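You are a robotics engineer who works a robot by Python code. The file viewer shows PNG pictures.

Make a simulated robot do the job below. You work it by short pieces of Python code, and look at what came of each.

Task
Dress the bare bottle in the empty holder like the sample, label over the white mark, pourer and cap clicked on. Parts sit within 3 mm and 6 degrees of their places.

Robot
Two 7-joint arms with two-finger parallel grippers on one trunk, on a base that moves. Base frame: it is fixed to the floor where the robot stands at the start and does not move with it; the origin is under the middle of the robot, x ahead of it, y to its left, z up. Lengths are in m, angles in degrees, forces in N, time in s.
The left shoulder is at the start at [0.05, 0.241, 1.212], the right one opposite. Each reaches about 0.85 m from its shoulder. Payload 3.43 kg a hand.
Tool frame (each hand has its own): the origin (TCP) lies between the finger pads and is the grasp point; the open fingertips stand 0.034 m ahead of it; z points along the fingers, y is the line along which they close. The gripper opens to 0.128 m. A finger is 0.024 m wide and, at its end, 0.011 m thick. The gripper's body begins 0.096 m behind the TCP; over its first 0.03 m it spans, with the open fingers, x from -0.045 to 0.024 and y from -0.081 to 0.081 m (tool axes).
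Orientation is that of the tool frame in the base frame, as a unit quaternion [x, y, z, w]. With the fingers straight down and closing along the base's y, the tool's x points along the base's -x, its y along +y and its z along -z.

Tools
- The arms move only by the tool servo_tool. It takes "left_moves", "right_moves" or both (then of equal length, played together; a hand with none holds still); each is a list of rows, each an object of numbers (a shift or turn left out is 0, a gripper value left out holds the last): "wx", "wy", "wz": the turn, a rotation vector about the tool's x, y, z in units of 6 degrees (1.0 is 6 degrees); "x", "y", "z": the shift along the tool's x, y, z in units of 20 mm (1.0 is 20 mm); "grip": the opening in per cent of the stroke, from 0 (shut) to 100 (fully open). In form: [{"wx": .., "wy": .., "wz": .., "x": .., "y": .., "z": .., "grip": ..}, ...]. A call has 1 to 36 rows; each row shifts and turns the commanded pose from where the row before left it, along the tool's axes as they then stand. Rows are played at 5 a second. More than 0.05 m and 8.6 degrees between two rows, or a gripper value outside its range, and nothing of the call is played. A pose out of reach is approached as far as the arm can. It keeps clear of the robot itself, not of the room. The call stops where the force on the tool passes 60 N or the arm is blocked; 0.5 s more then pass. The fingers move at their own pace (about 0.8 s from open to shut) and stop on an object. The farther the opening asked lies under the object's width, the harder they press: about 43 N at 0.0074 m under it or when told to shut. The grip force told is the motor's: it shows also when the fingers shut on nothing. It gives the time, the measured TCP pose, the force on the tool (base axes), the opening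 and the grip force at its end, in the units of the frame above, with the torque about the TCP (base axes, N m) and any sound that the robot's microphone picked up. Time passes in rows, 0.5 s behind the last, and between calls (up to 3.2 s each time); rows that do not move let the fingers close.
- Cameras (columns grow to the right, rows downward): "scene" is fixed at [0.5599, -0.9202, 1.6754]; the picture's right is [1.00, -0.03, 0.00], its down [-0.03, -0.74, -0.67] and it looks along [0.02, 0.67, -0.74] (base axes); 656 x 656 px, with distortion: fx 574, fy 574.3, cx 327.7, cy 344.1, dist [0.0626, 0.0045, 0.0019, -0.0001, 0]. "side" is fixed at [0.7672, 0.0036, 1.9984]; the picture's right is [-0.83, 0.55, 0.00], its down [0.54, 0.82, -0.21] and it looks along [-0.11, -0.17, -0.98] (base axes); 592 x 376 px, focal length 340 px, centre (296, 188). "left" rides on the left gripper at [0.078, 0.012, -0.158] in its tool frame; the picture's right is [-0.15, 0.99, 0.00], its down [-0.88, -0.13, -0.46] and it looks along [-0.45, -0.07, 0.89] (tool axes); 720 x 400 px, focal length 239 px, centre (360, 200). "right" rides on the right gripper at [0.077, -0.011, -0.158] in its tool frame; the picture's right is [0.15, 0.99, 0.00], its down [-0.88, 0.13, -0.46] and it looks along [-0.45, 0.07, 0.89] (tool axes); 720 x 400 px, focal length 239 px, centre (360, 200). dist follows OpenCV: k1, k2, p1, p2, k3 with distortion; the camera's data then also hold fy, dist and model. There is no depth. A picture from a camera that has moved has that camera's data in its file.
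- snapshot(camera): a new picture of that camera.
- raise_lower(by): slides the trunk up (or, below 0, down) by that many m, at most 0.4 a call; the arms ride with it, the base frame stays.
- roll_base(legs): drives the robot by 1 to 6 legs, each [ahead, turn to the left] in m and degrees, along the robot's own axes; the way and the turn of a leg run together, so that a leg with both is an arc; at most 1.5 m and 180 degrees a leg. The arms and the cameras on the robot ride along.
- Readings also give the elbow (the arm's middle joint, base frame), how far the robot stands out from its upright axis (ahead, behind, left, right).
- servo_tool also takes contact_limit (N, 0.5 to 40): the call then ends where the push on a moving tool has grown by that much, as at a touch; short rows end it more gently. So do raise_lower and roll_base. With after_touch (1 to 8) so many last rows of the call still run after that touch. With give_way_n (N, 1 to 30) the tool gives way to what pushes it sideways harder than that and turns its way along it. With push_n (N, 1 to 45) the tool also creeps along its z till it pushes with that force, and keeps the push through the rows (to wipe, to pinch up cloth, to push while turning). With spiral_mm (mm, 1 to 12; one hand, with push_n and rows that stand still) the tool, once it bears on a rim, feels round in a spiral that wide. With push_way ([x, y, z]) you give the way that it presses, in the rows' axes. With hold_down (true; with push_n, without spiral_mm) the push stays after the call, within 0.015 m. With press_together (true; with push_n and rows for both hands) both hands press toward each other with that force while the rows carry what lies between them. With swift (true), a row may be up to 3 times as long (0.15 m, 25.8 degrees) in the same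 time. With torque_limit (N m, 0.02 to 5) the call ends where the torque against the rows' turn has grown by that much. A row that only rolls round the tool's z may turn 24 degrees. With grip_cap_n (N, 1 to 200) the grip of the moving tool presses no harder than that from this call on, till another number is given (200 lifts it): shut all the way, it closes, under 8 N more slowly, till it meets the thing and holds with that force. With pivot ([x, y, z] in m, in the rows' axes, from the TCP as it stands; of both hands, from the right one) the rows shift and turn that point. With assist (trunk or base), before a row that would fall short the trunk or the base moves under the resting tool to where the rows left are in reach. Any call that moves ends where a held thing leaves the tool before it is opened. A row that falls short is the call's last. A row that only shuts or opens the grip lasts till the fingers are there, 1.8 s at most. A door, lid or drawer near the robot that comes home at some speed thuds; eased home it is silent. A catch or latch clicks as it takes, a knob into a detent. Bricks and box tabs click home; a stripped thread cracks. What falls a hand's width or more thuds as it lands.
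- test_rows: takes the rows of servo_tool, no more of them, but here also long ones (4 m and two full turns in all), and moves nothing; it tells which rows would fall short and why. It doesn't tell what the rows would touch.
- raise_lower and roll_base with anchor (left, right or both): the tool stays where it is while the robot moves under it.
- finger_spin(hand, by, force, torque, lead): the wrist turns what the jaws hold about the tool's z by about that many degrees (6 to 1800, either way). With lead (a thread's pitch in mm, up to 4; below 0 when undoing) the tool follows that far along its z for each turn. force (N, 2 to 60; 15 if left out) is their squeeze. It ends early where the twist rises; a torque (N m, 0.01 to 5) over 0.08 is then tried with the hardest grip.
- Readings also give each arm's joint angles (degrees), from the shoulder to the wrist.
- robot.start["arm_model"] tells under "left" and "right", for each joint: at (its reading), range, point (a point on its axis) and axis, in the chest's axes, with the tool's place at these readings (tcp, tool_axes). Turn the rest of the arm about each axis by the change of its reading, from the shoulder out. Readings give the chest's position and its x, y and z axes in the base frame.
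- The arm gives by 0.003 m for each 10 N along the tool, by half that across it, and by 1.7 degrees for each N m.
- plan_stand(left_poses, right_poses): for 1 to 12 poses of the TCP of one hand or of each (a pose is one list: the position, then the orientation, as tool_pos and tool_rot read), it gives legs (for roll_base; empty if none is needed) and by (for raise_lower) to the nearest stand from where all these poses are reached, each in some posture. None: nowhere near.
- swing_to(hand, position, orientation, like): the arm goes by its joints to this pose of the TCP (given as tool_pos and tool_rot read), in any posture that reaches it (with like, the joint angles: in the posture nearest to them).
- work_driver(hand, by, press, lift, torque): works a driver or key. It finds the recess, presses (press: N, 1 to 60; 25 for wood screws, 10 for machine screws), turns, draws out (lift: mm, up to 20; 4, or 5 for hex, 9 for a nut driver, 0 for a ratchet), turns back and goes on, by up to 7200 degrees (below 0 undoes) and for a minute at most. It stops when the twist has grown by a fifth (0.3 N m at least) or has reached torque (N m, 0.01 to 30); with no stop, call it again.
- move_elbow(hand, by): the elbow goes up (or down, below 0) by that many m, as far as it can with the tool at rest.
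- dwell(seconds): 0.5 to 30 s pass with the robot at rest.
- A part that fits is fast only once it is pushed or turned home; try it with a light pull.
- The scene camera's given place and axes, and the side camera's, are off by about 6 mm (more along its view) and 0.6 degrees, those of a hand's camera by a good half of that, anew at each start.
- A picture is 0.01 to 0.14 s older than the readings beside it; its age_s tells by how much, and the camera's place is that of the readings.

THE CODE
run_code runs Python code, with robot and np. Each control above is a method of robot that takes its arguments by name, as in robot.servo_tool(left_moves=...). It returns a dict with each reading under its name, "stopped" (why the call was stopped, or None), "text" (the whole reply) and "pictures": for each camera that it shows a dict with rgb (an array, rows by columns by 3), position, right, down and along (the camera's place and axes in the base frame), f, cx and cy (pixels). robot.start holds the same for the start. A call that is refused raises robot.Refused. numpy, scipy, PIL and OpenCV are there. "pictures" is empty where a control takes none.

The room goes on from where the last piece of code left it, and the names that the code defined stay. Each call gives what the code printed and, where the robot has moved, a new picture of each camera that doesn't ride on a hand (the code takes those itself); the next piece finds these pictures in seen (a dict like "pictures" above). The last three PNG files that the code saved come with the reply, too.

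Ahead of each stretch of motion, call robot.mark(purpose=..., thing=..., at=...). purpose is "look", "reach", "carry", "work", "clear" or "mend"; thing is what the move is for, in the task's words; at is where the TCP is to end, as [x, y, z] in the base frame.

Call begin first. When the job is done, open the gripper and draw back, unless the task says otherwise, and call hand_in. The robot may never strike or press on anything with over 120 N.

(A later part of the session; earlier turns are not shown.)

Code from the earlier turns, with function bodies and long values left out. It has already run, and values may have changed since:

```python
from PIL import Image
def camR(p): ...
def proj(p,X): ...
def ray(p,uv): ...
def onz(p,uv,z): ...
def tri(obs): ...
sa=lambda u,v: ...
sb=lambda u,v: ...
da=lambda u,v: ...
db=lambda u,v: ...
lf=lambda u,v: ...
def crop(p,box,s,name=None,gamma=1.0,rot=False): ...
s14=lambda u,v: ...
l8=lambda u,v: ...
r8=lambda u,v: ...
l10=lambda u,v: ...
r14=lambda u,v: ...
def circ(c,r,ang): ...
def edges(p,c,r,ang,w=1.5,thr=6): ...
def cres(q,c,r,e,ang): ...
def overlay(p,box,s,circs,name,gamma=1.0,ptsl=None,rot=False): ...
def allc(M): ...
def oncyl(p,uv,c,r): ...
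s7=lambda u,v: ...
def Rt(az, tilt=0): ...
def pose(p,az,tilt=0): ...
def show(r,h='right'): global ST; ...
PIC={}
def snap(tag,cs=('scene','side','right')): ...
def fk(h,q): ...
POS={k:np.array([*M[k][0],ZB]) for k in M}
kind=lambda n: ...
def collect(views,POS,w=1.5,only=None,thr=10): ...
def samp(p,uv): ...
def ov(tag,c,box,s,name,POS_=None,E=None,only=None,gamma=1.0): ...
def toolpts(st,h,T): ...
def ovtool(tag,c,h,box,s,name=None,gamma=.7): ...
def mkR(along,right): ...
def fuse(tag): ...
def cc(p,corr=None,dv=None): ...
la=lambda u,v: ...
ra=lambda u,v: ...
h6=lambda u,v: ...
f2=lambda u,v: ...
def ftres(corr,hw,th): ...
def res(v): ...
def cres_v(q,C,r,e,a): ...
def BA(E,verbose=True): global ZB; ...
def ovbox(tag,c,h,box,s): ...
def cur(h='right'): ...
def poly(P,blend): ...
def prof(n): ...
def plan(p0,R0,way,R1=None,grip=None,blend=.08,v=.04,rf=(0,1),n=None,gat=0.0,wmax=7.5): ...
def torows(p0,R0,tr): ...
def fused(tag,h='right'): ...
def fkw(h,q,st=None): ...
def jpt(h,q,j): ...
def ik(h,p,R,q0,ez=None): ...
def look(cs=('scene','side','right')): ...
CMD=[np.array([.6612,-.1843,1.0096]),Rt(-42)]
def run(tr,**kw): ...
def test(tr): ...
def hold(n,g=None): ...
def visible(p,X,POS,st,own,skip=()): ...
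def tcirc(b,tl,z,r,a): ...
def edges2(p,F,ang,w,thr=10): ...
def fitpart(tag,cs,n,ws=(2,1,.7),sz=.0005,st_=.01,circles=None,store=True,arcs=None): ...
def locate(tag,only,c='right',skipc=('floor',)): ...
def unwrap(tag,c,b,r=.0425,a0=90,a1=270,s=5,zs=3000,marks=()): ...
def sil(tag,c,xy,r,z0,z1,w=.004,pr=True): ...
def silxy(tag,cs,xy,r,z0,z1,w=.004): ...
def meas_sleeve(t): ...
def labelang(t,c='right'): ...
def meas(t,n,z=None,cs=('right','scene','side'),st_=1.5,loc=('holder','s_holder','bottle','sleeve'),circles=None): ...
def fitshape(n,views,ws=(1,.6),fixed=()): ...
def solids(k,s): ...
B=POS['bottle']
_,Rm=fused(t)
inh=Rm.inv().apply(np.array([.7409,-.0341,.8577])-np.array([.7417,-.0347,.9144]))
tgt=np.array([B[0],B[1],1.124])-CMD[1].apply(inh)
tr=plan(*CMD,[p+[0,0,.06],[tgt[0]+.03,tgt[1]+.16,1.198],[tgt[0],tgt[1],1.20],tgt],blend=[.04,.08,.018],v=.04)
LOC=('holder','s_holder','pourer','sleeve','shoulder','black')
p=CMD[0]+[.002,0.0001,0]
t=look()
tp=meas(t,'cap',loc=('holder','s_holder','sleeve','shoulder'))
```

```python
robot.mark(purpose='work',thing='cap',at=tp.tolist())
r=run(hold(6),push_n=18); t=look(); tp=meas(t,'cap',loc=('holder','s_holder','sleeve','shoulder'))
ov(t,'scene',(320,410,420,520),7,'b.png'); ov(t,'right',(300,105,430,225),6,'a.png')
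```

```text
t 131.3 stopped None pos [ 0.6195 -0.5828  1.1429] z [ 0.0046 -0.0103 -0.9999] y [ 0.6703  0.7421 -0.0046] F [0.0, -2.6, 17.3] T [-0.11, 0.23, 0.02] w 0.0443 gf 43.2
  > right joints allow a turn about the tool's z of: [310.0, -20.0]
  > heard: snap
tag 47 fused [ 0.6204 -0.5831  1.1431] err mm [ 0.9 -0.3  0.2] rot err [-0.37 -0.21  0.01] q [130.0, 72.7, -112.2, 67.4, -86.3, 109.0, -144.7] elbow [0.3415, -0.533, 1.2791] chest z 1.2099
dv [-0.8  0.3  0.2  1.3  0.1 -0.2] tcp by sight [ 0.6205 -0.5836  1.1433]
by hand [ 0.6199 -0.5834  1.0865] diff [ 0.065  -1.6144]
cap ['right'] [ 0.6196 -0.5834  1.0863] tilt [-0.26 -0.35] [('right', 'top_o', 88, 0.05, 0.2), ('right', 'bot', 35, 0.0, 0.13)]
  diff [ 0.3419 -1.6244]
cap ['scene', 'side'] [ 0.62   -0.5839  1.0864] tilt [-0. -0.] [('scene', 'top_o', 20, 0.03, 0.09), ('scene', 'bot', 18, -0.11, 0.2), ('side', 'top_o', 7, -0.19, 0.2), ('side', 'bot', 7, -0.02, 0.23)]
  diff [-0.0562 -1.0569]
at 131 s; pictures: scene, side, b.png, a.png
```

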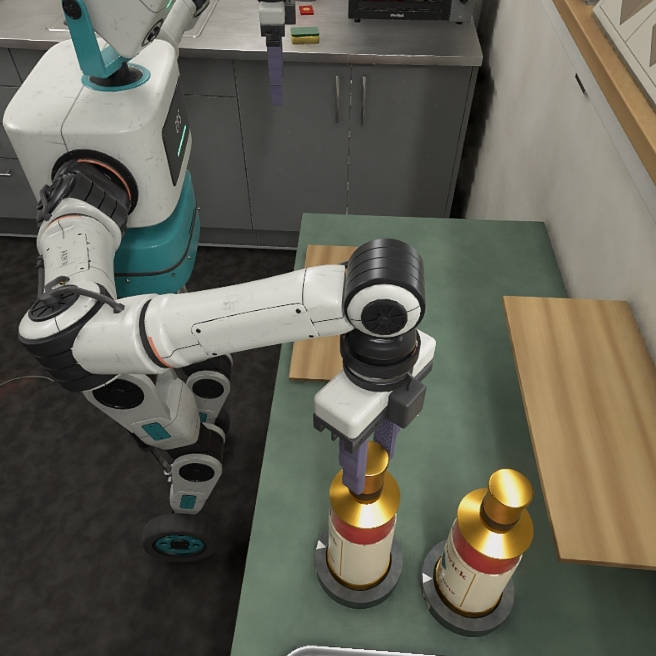

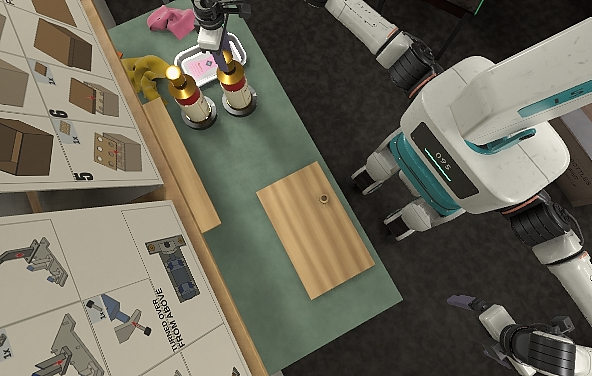

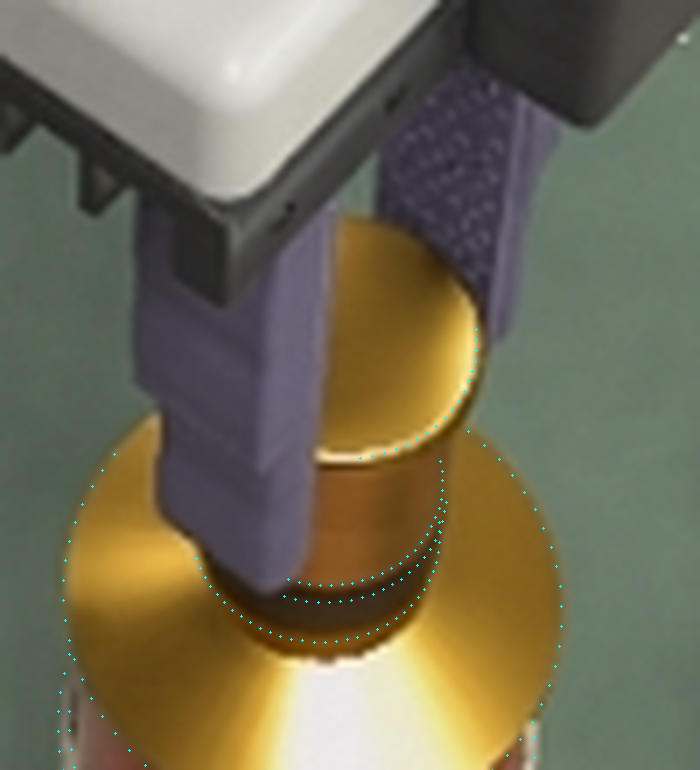

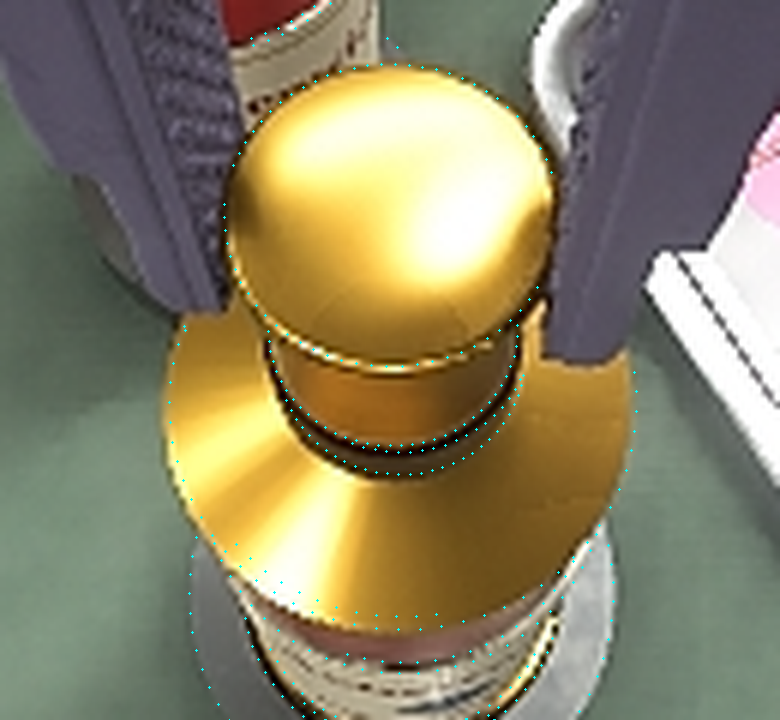

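```python
r=run(hold(8),push_n=3.5,push_way=[0,0,-1]); t=look(); tp=meas(t,'cap',loc=('holder','s_holder'))
ov(t,'scene',(300,410,440,620),5,'b.png')
```

```text
t 133.1 stopped None pos [ 0.6222 -0.5855  1.1439] z [ 0.003  -0.0033 -1.    ] y [ 0.6717  0.7408 -0.0004] F [0.0, 0.3, -7.2] T [-0.04, 0.01, -0.04] w 0.0443 gf 42.6
  > right joints allow a turn about the tool's z of: [310.0, -20.0]
tag 48 fused [ 0.622  -0.5846  1.1433] err mm [-0.2  0.9 -0.6] rot err [-0.06 -0.04 -0.04] q [129.9, 72.7, -111.7, 67.1, -86.3, 109.5, -144.7] elbow [0.3413, -0.5302, 1.2794] chest z 1.2114
dv [-0.5  0.  -0.   0.   0.6  0.2] tcp by sight [ 0.6218 -0.5849  1.1433]
by hand [ 0.621  -0.5843  1.0866] diff [-1.0552 -0.6529]
cap ['right'] [ 0.6206 -0.5843  1.0864] tilt [ 0.07 -0.14] [('right', 'top_o', 88, 0.02, 0.19), ('right', 'bot', 35, -0.01, 0.12)]
  diff [-0.6812 -0.6854]
cap ['scene', 'side'] [ 0.6207 -0.5847  1.0865] tilt [ 0. -0.] [('scene', 'top_o', 17, 0.07, 0.16), ('scene', 'bot', 19, -0.01, 0.21), ('side', 'top_o', 9, -0.19, 0.26), ('side', 'bot', 5, 0.11, 0.1)]
  diff [-0.7997 -0.3421]
at 133 s; pictures: scene, side, b.png
```

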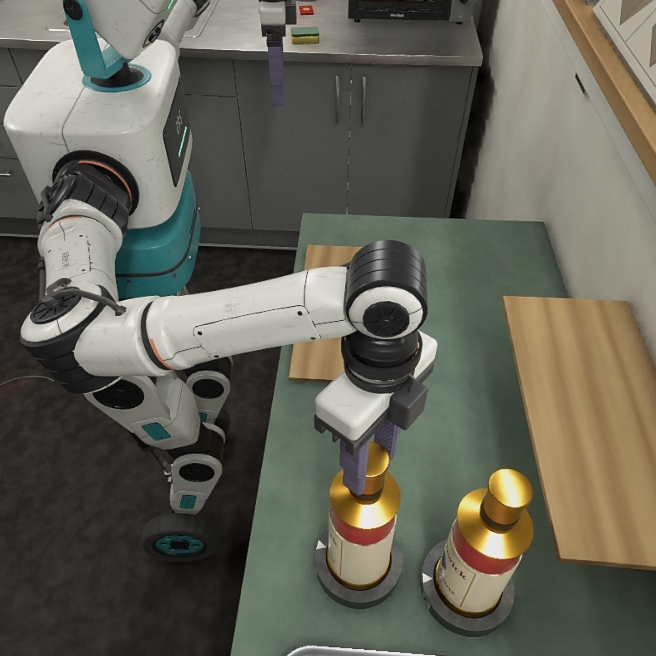

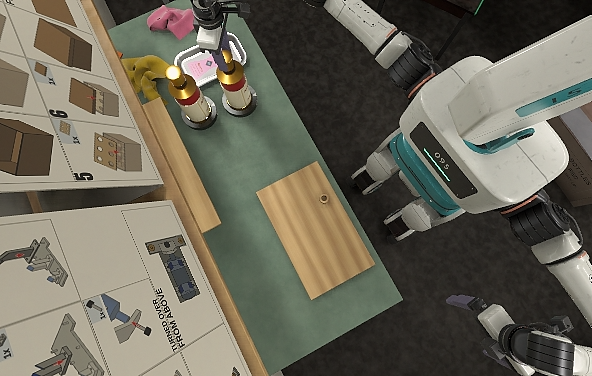

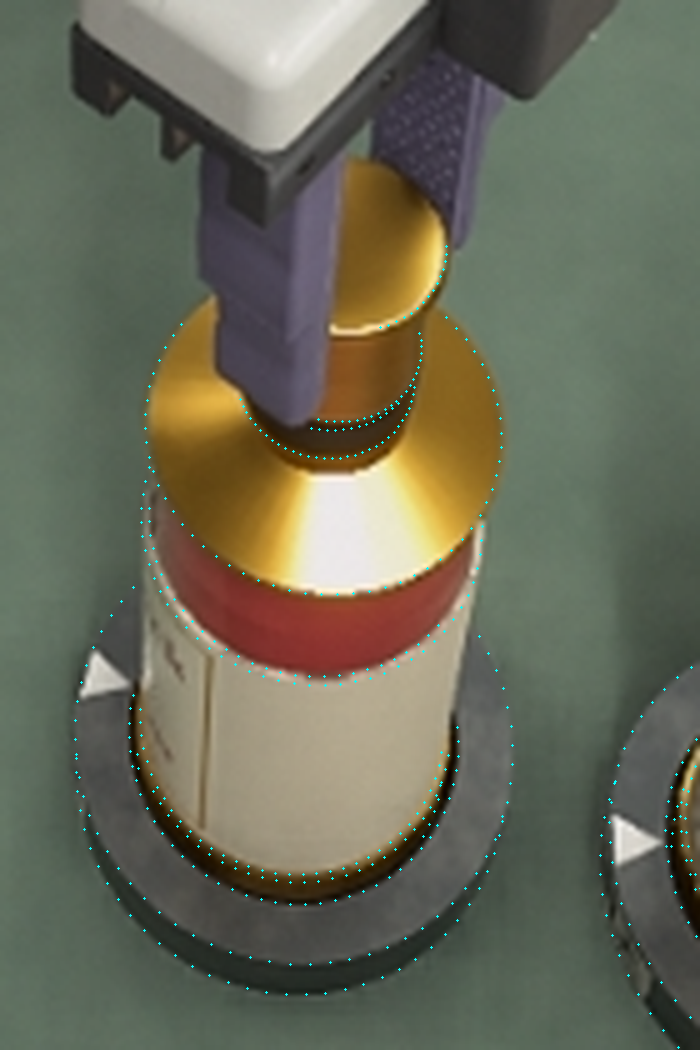

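```python
CMD[0]=np.array([.6218,-.585,1.1435]); p=CMD[0].copy()
tr=plan(p,CMD[1],[p+[0,0,.05],[.53,-.42,1.185]],blend=.02,v=.035,grip=.128,gat=.3)
if test(tr):
    robot.mark(purpose='clear',thing='cap',at=[.53,-.42,1.185])
    run(hold(1,.075)); run(tr); t=look()
locate(t,['holder','s_holder','tan'])
cs=['scene','side','right']
for n in ['holder','cup','sleeve','shoulder','black','cap','s_cap','s_shoulder','s_sleeve','tan']:
    x,E=fitpart(t,cs,n,sz=.001,st_=(1.5 if n in('shoulder','cap','s_cap') else .01),ws=(1.2,.7),circles={'holder':['top_o','bot'],'cup':['top_o'],'black':['bot']}.get(n))
Image.fromarray(np.vstack([np.hstack([unwrap(t,'scene',POS['sleeve'],a0=70,a1=250,marks=[162.2+67.2]),unwrap(t,'right',POS['sleeve'],a0=70,a1=250,marks=[162.2,162.2-67.2])]),np.hstack([unwrap(t,'side',POS['sleeve'],a0=70,a1=250,marks=[162.2-67.2]),unwrap(t,'scene',POS['s_sleeve'],a0=70,a1=250,marks=[174.5+67.2])])])).save('a.png')
crop(PIC[t]['scene'],(290,430,550,645),5,'b.png'); crop(PIC[t]['right'],(60,20,460,280),3,'c.png',rot=True)
```

```text
10 rows: every row is in reach
t 135.2 stopped None pos [ 0.6224 -0.5851  1.1438] z [ 0.0023 -0.0052 -1.    ] y [ 0.6717  0.7408 -0.0023] F [-0.1, -0.5, -0.1] T [0.02, -0.01, 0.0] w 0.0753 gf 0.1
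  > right joints allow a turn about the tool's z of: [310.0, -20.0]
t 137.5 stopped None pos [ 0.528  -0.4201  1.1861] z [ 0.0056 -0.0022 -1.    ] y [0.6703 0.7421 0.0022] F [0.1, -0.5, 0.0] T [0.03, 0.02, -0.01] w 0.1282 gf 0.0
  > right joints allow a turn about the tool's z of: [280.0, -60.0]
tag 49 fused [ 0.5284 -0.4194  1.186 ] err mm [-1.6  0.6  1. ] rot err [-0.02 -0.27  0.02] q [166.0, 77.5, -133.4, 108.4, -66.7, 115.1, -107.3] elbow [0.2829, -0.5378, 1.2875] chest z 1.2118
dv [-0.5  0.4 -0.8  0.2  0.6 -0.7] tcp by sight [ 0.5283 -0.4197  1.1864]
holder ['scene', 'side', 'right'] [ 0.6203 -0.5851  0.8485] tilt [-0. -0.] [('scene', 'top_o', 76, 0.1, 0.2), ('scene', 'bot', 52, -0.09, 0.15), ('side', 'top_o', 47, -0.1, 0.18), ('side', 'bot', 27, 0.0, 0.19), ('right', 'top_o', 76, -0.01, 0.18), ('right', 'bot', 41, 0.01, 0.2)]
cup ['scene', 'side', 'right'] [ 0.6198 -0.5853  0.8609] tilt [ 0. -0.] [('scene', 'top_o', 25, 0.01, 0.13), ('side', 'top_o', 19, 0.2, 0.2), ('right', 'top_o', 29, -0.11, 0.31)]
sleeve ['scene', 'side', 'right'] [ 0.62   -0.5848  0.8823] tilt [-0.  0.] [('scene', 'top_o', 43, 0.16, 0.18), ('scene', 'top_i', 37, -0.07, 0.12), ('scene', 'bot', 29, -0.14, 0.18), ('side', 'top_o', 17, 0.43, 0.27), ('side', 'top_i', 18, -0.06, 0.24), ('side', 'bot', 22, -0.07, 0.24), ('right', 'top_o', 25, 0.11, 0.23), ('right', 'top_i', 30, -0.03, 0.21), ('right', 'bot', 23, -0.07, 0.35)]
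shoulder ['scene', 'side', 'right'] [ 0.6201 -0.5851  1.0486] tilt [0.44 0.46] [('scene', 'bot', 93, 0.01, 0.16), ('side', 'bot', 41, 0.02, 0.15), ('right', 'bot', 47, 0.02, 0.17)]
black ['scene', 'side', 'right'] [ 0.6196 -0.5841  1.0713] tilt [-0. -0.] [('scene', 'bot', 36, -0.01, 0.15), ('side', 'bot', 14, -0.05, 0.31), ('right', 'bot', 5, -0.04, 0.08)]
cap ['scene', 'side', 'right'] [ 0.62   -0.5847  1.0864] tilt [ 0.11 -0.16] [('scene', 'top_o', 79, 0.16, 0.28), ('scene', 'bot', 34, 0.01, 0.23), ('side', 'top_o', 25, -0.05, 0.22), ('side', 'bot', 12, 0.13, 0.3)]
s_cap ['scene', 'side', 'right'] [ 0.7677 -0.6234  1.086 ] tilt [-0.39 -0.49] [('scene', 'top_o', 69, 0.06, 0.27), ('side', 'top_o', 21, 0.29, 0.19)]
s_shoulder ['scene', 'side', 'right'] [ 0.7674 -0.6233  1.049 ] tilt [ 0. -0.] [('scene', 'bot', 95, 0.0, 0.15), ('side', 'bot', 41, 0.0, 0.21)]
s_sleeve ['scene', 'side', 'right'] [ 0.7676 -0.6231  0.8821] tilt [-0.  0.] [('scene', 'top_o', 50, 0.18, 0.21), ('scene', 'top_i', 49, 0.02, 0.13), ('scene', 'bot', 37, -0.11, 0.2), ('side', 'top_o', 18, 0.56, 0.45), ('side', 'top_i', 16, 0.3, 0.3), ('side', 'bot', 17, 0.01, 0.26), ('right', 'bot', 23, -0.12, 0.19)]
tan ['scene', 'side', 'right'] [ 0.573  -0.1177  0.8579] tilt [-0. -0.] [('scene', 'top_o', 25, 0.1, 0.22), ('scene', 'top_i', 19, 0.02, 0.12), ('scene', 'bot', 17, -0.19, 0.09), ('side', 'top_o', 17, 0.39, 0.15), ('side', 'top_i', 16, 0.09, 0.1), ('side', 'bot', 5, 0.49, 0.12), ('right', 'top_o', 27, -0.02, 0.12), ('right', 'top_i', 16, 0.08, 0.11), ('right', 'bot', 14, -0.2, 0.21)]
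at 138 s; pictures: scene, side, a.png, b.png, c.png
```

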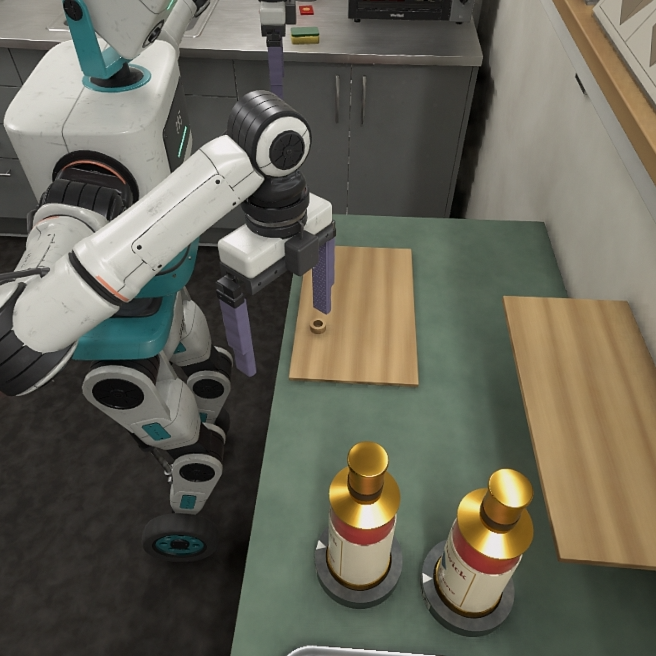

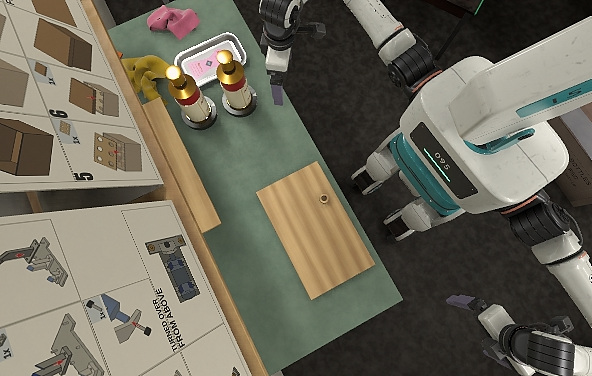

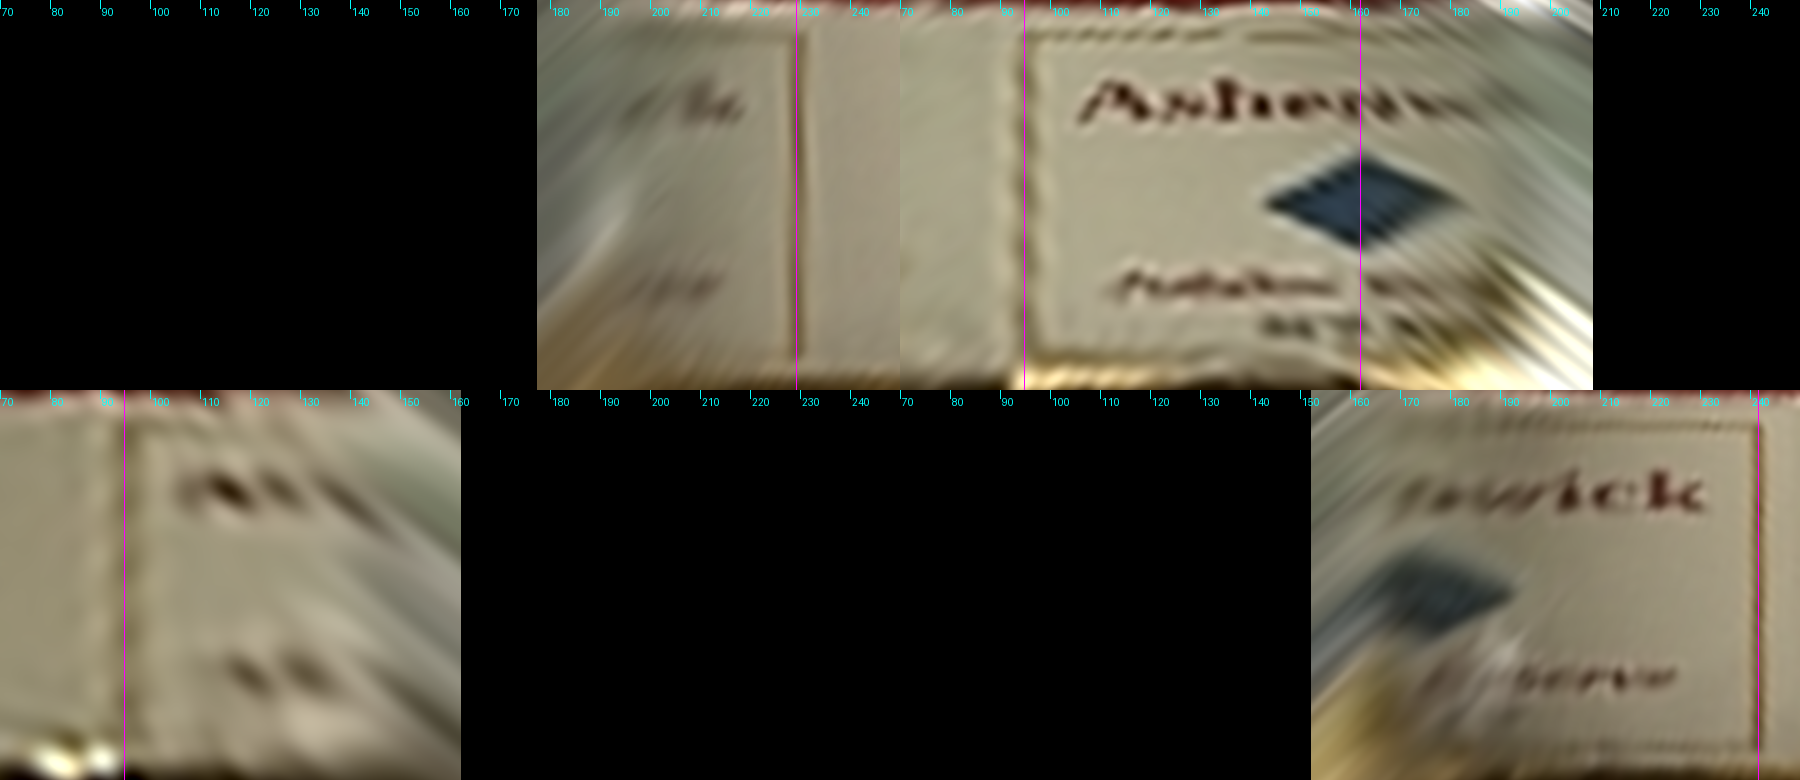

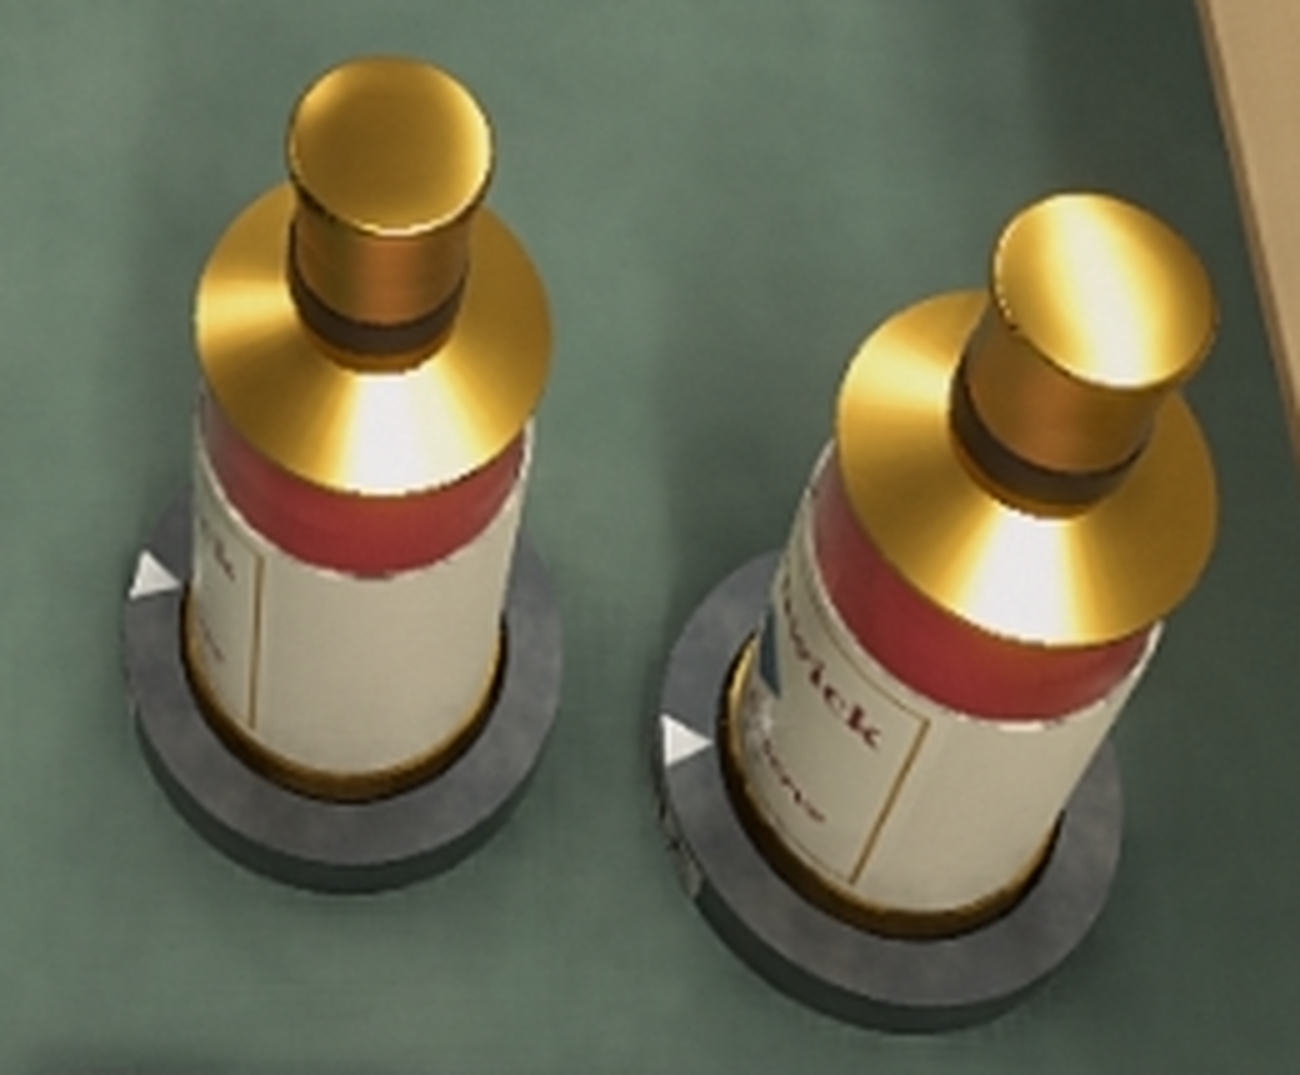

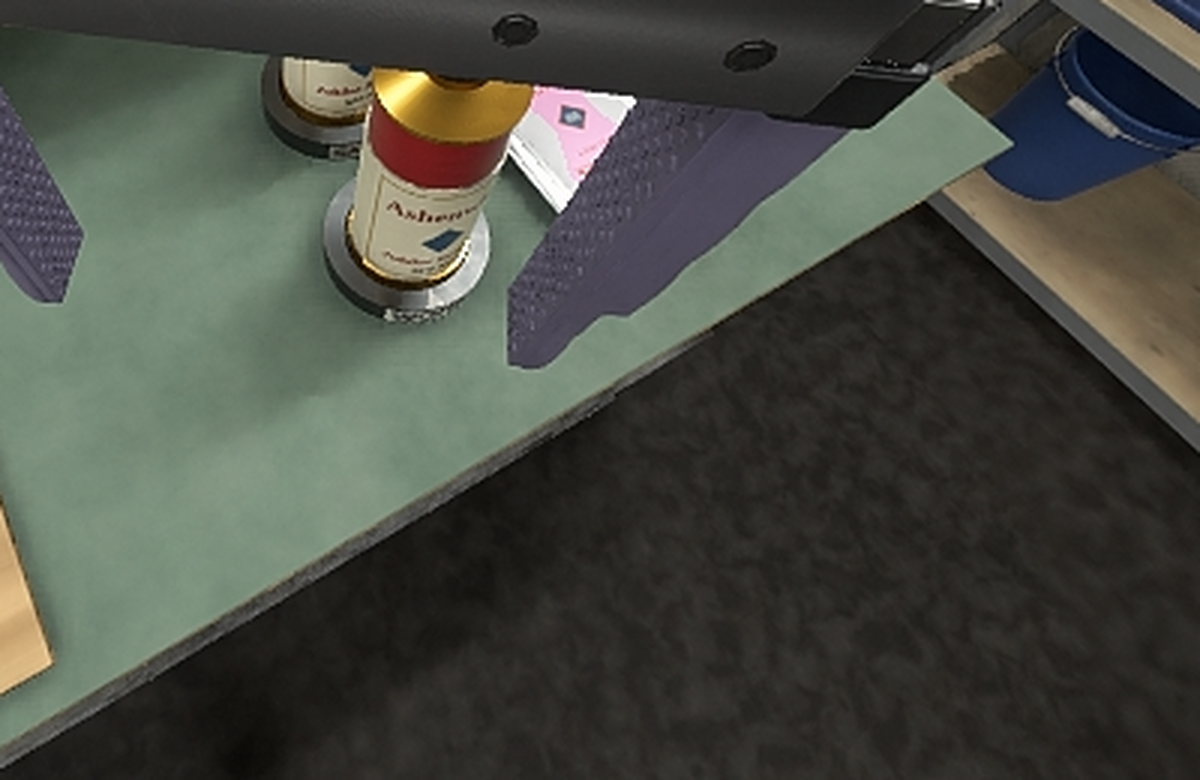

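Request:
hand_in()

```text
Handed in.
```

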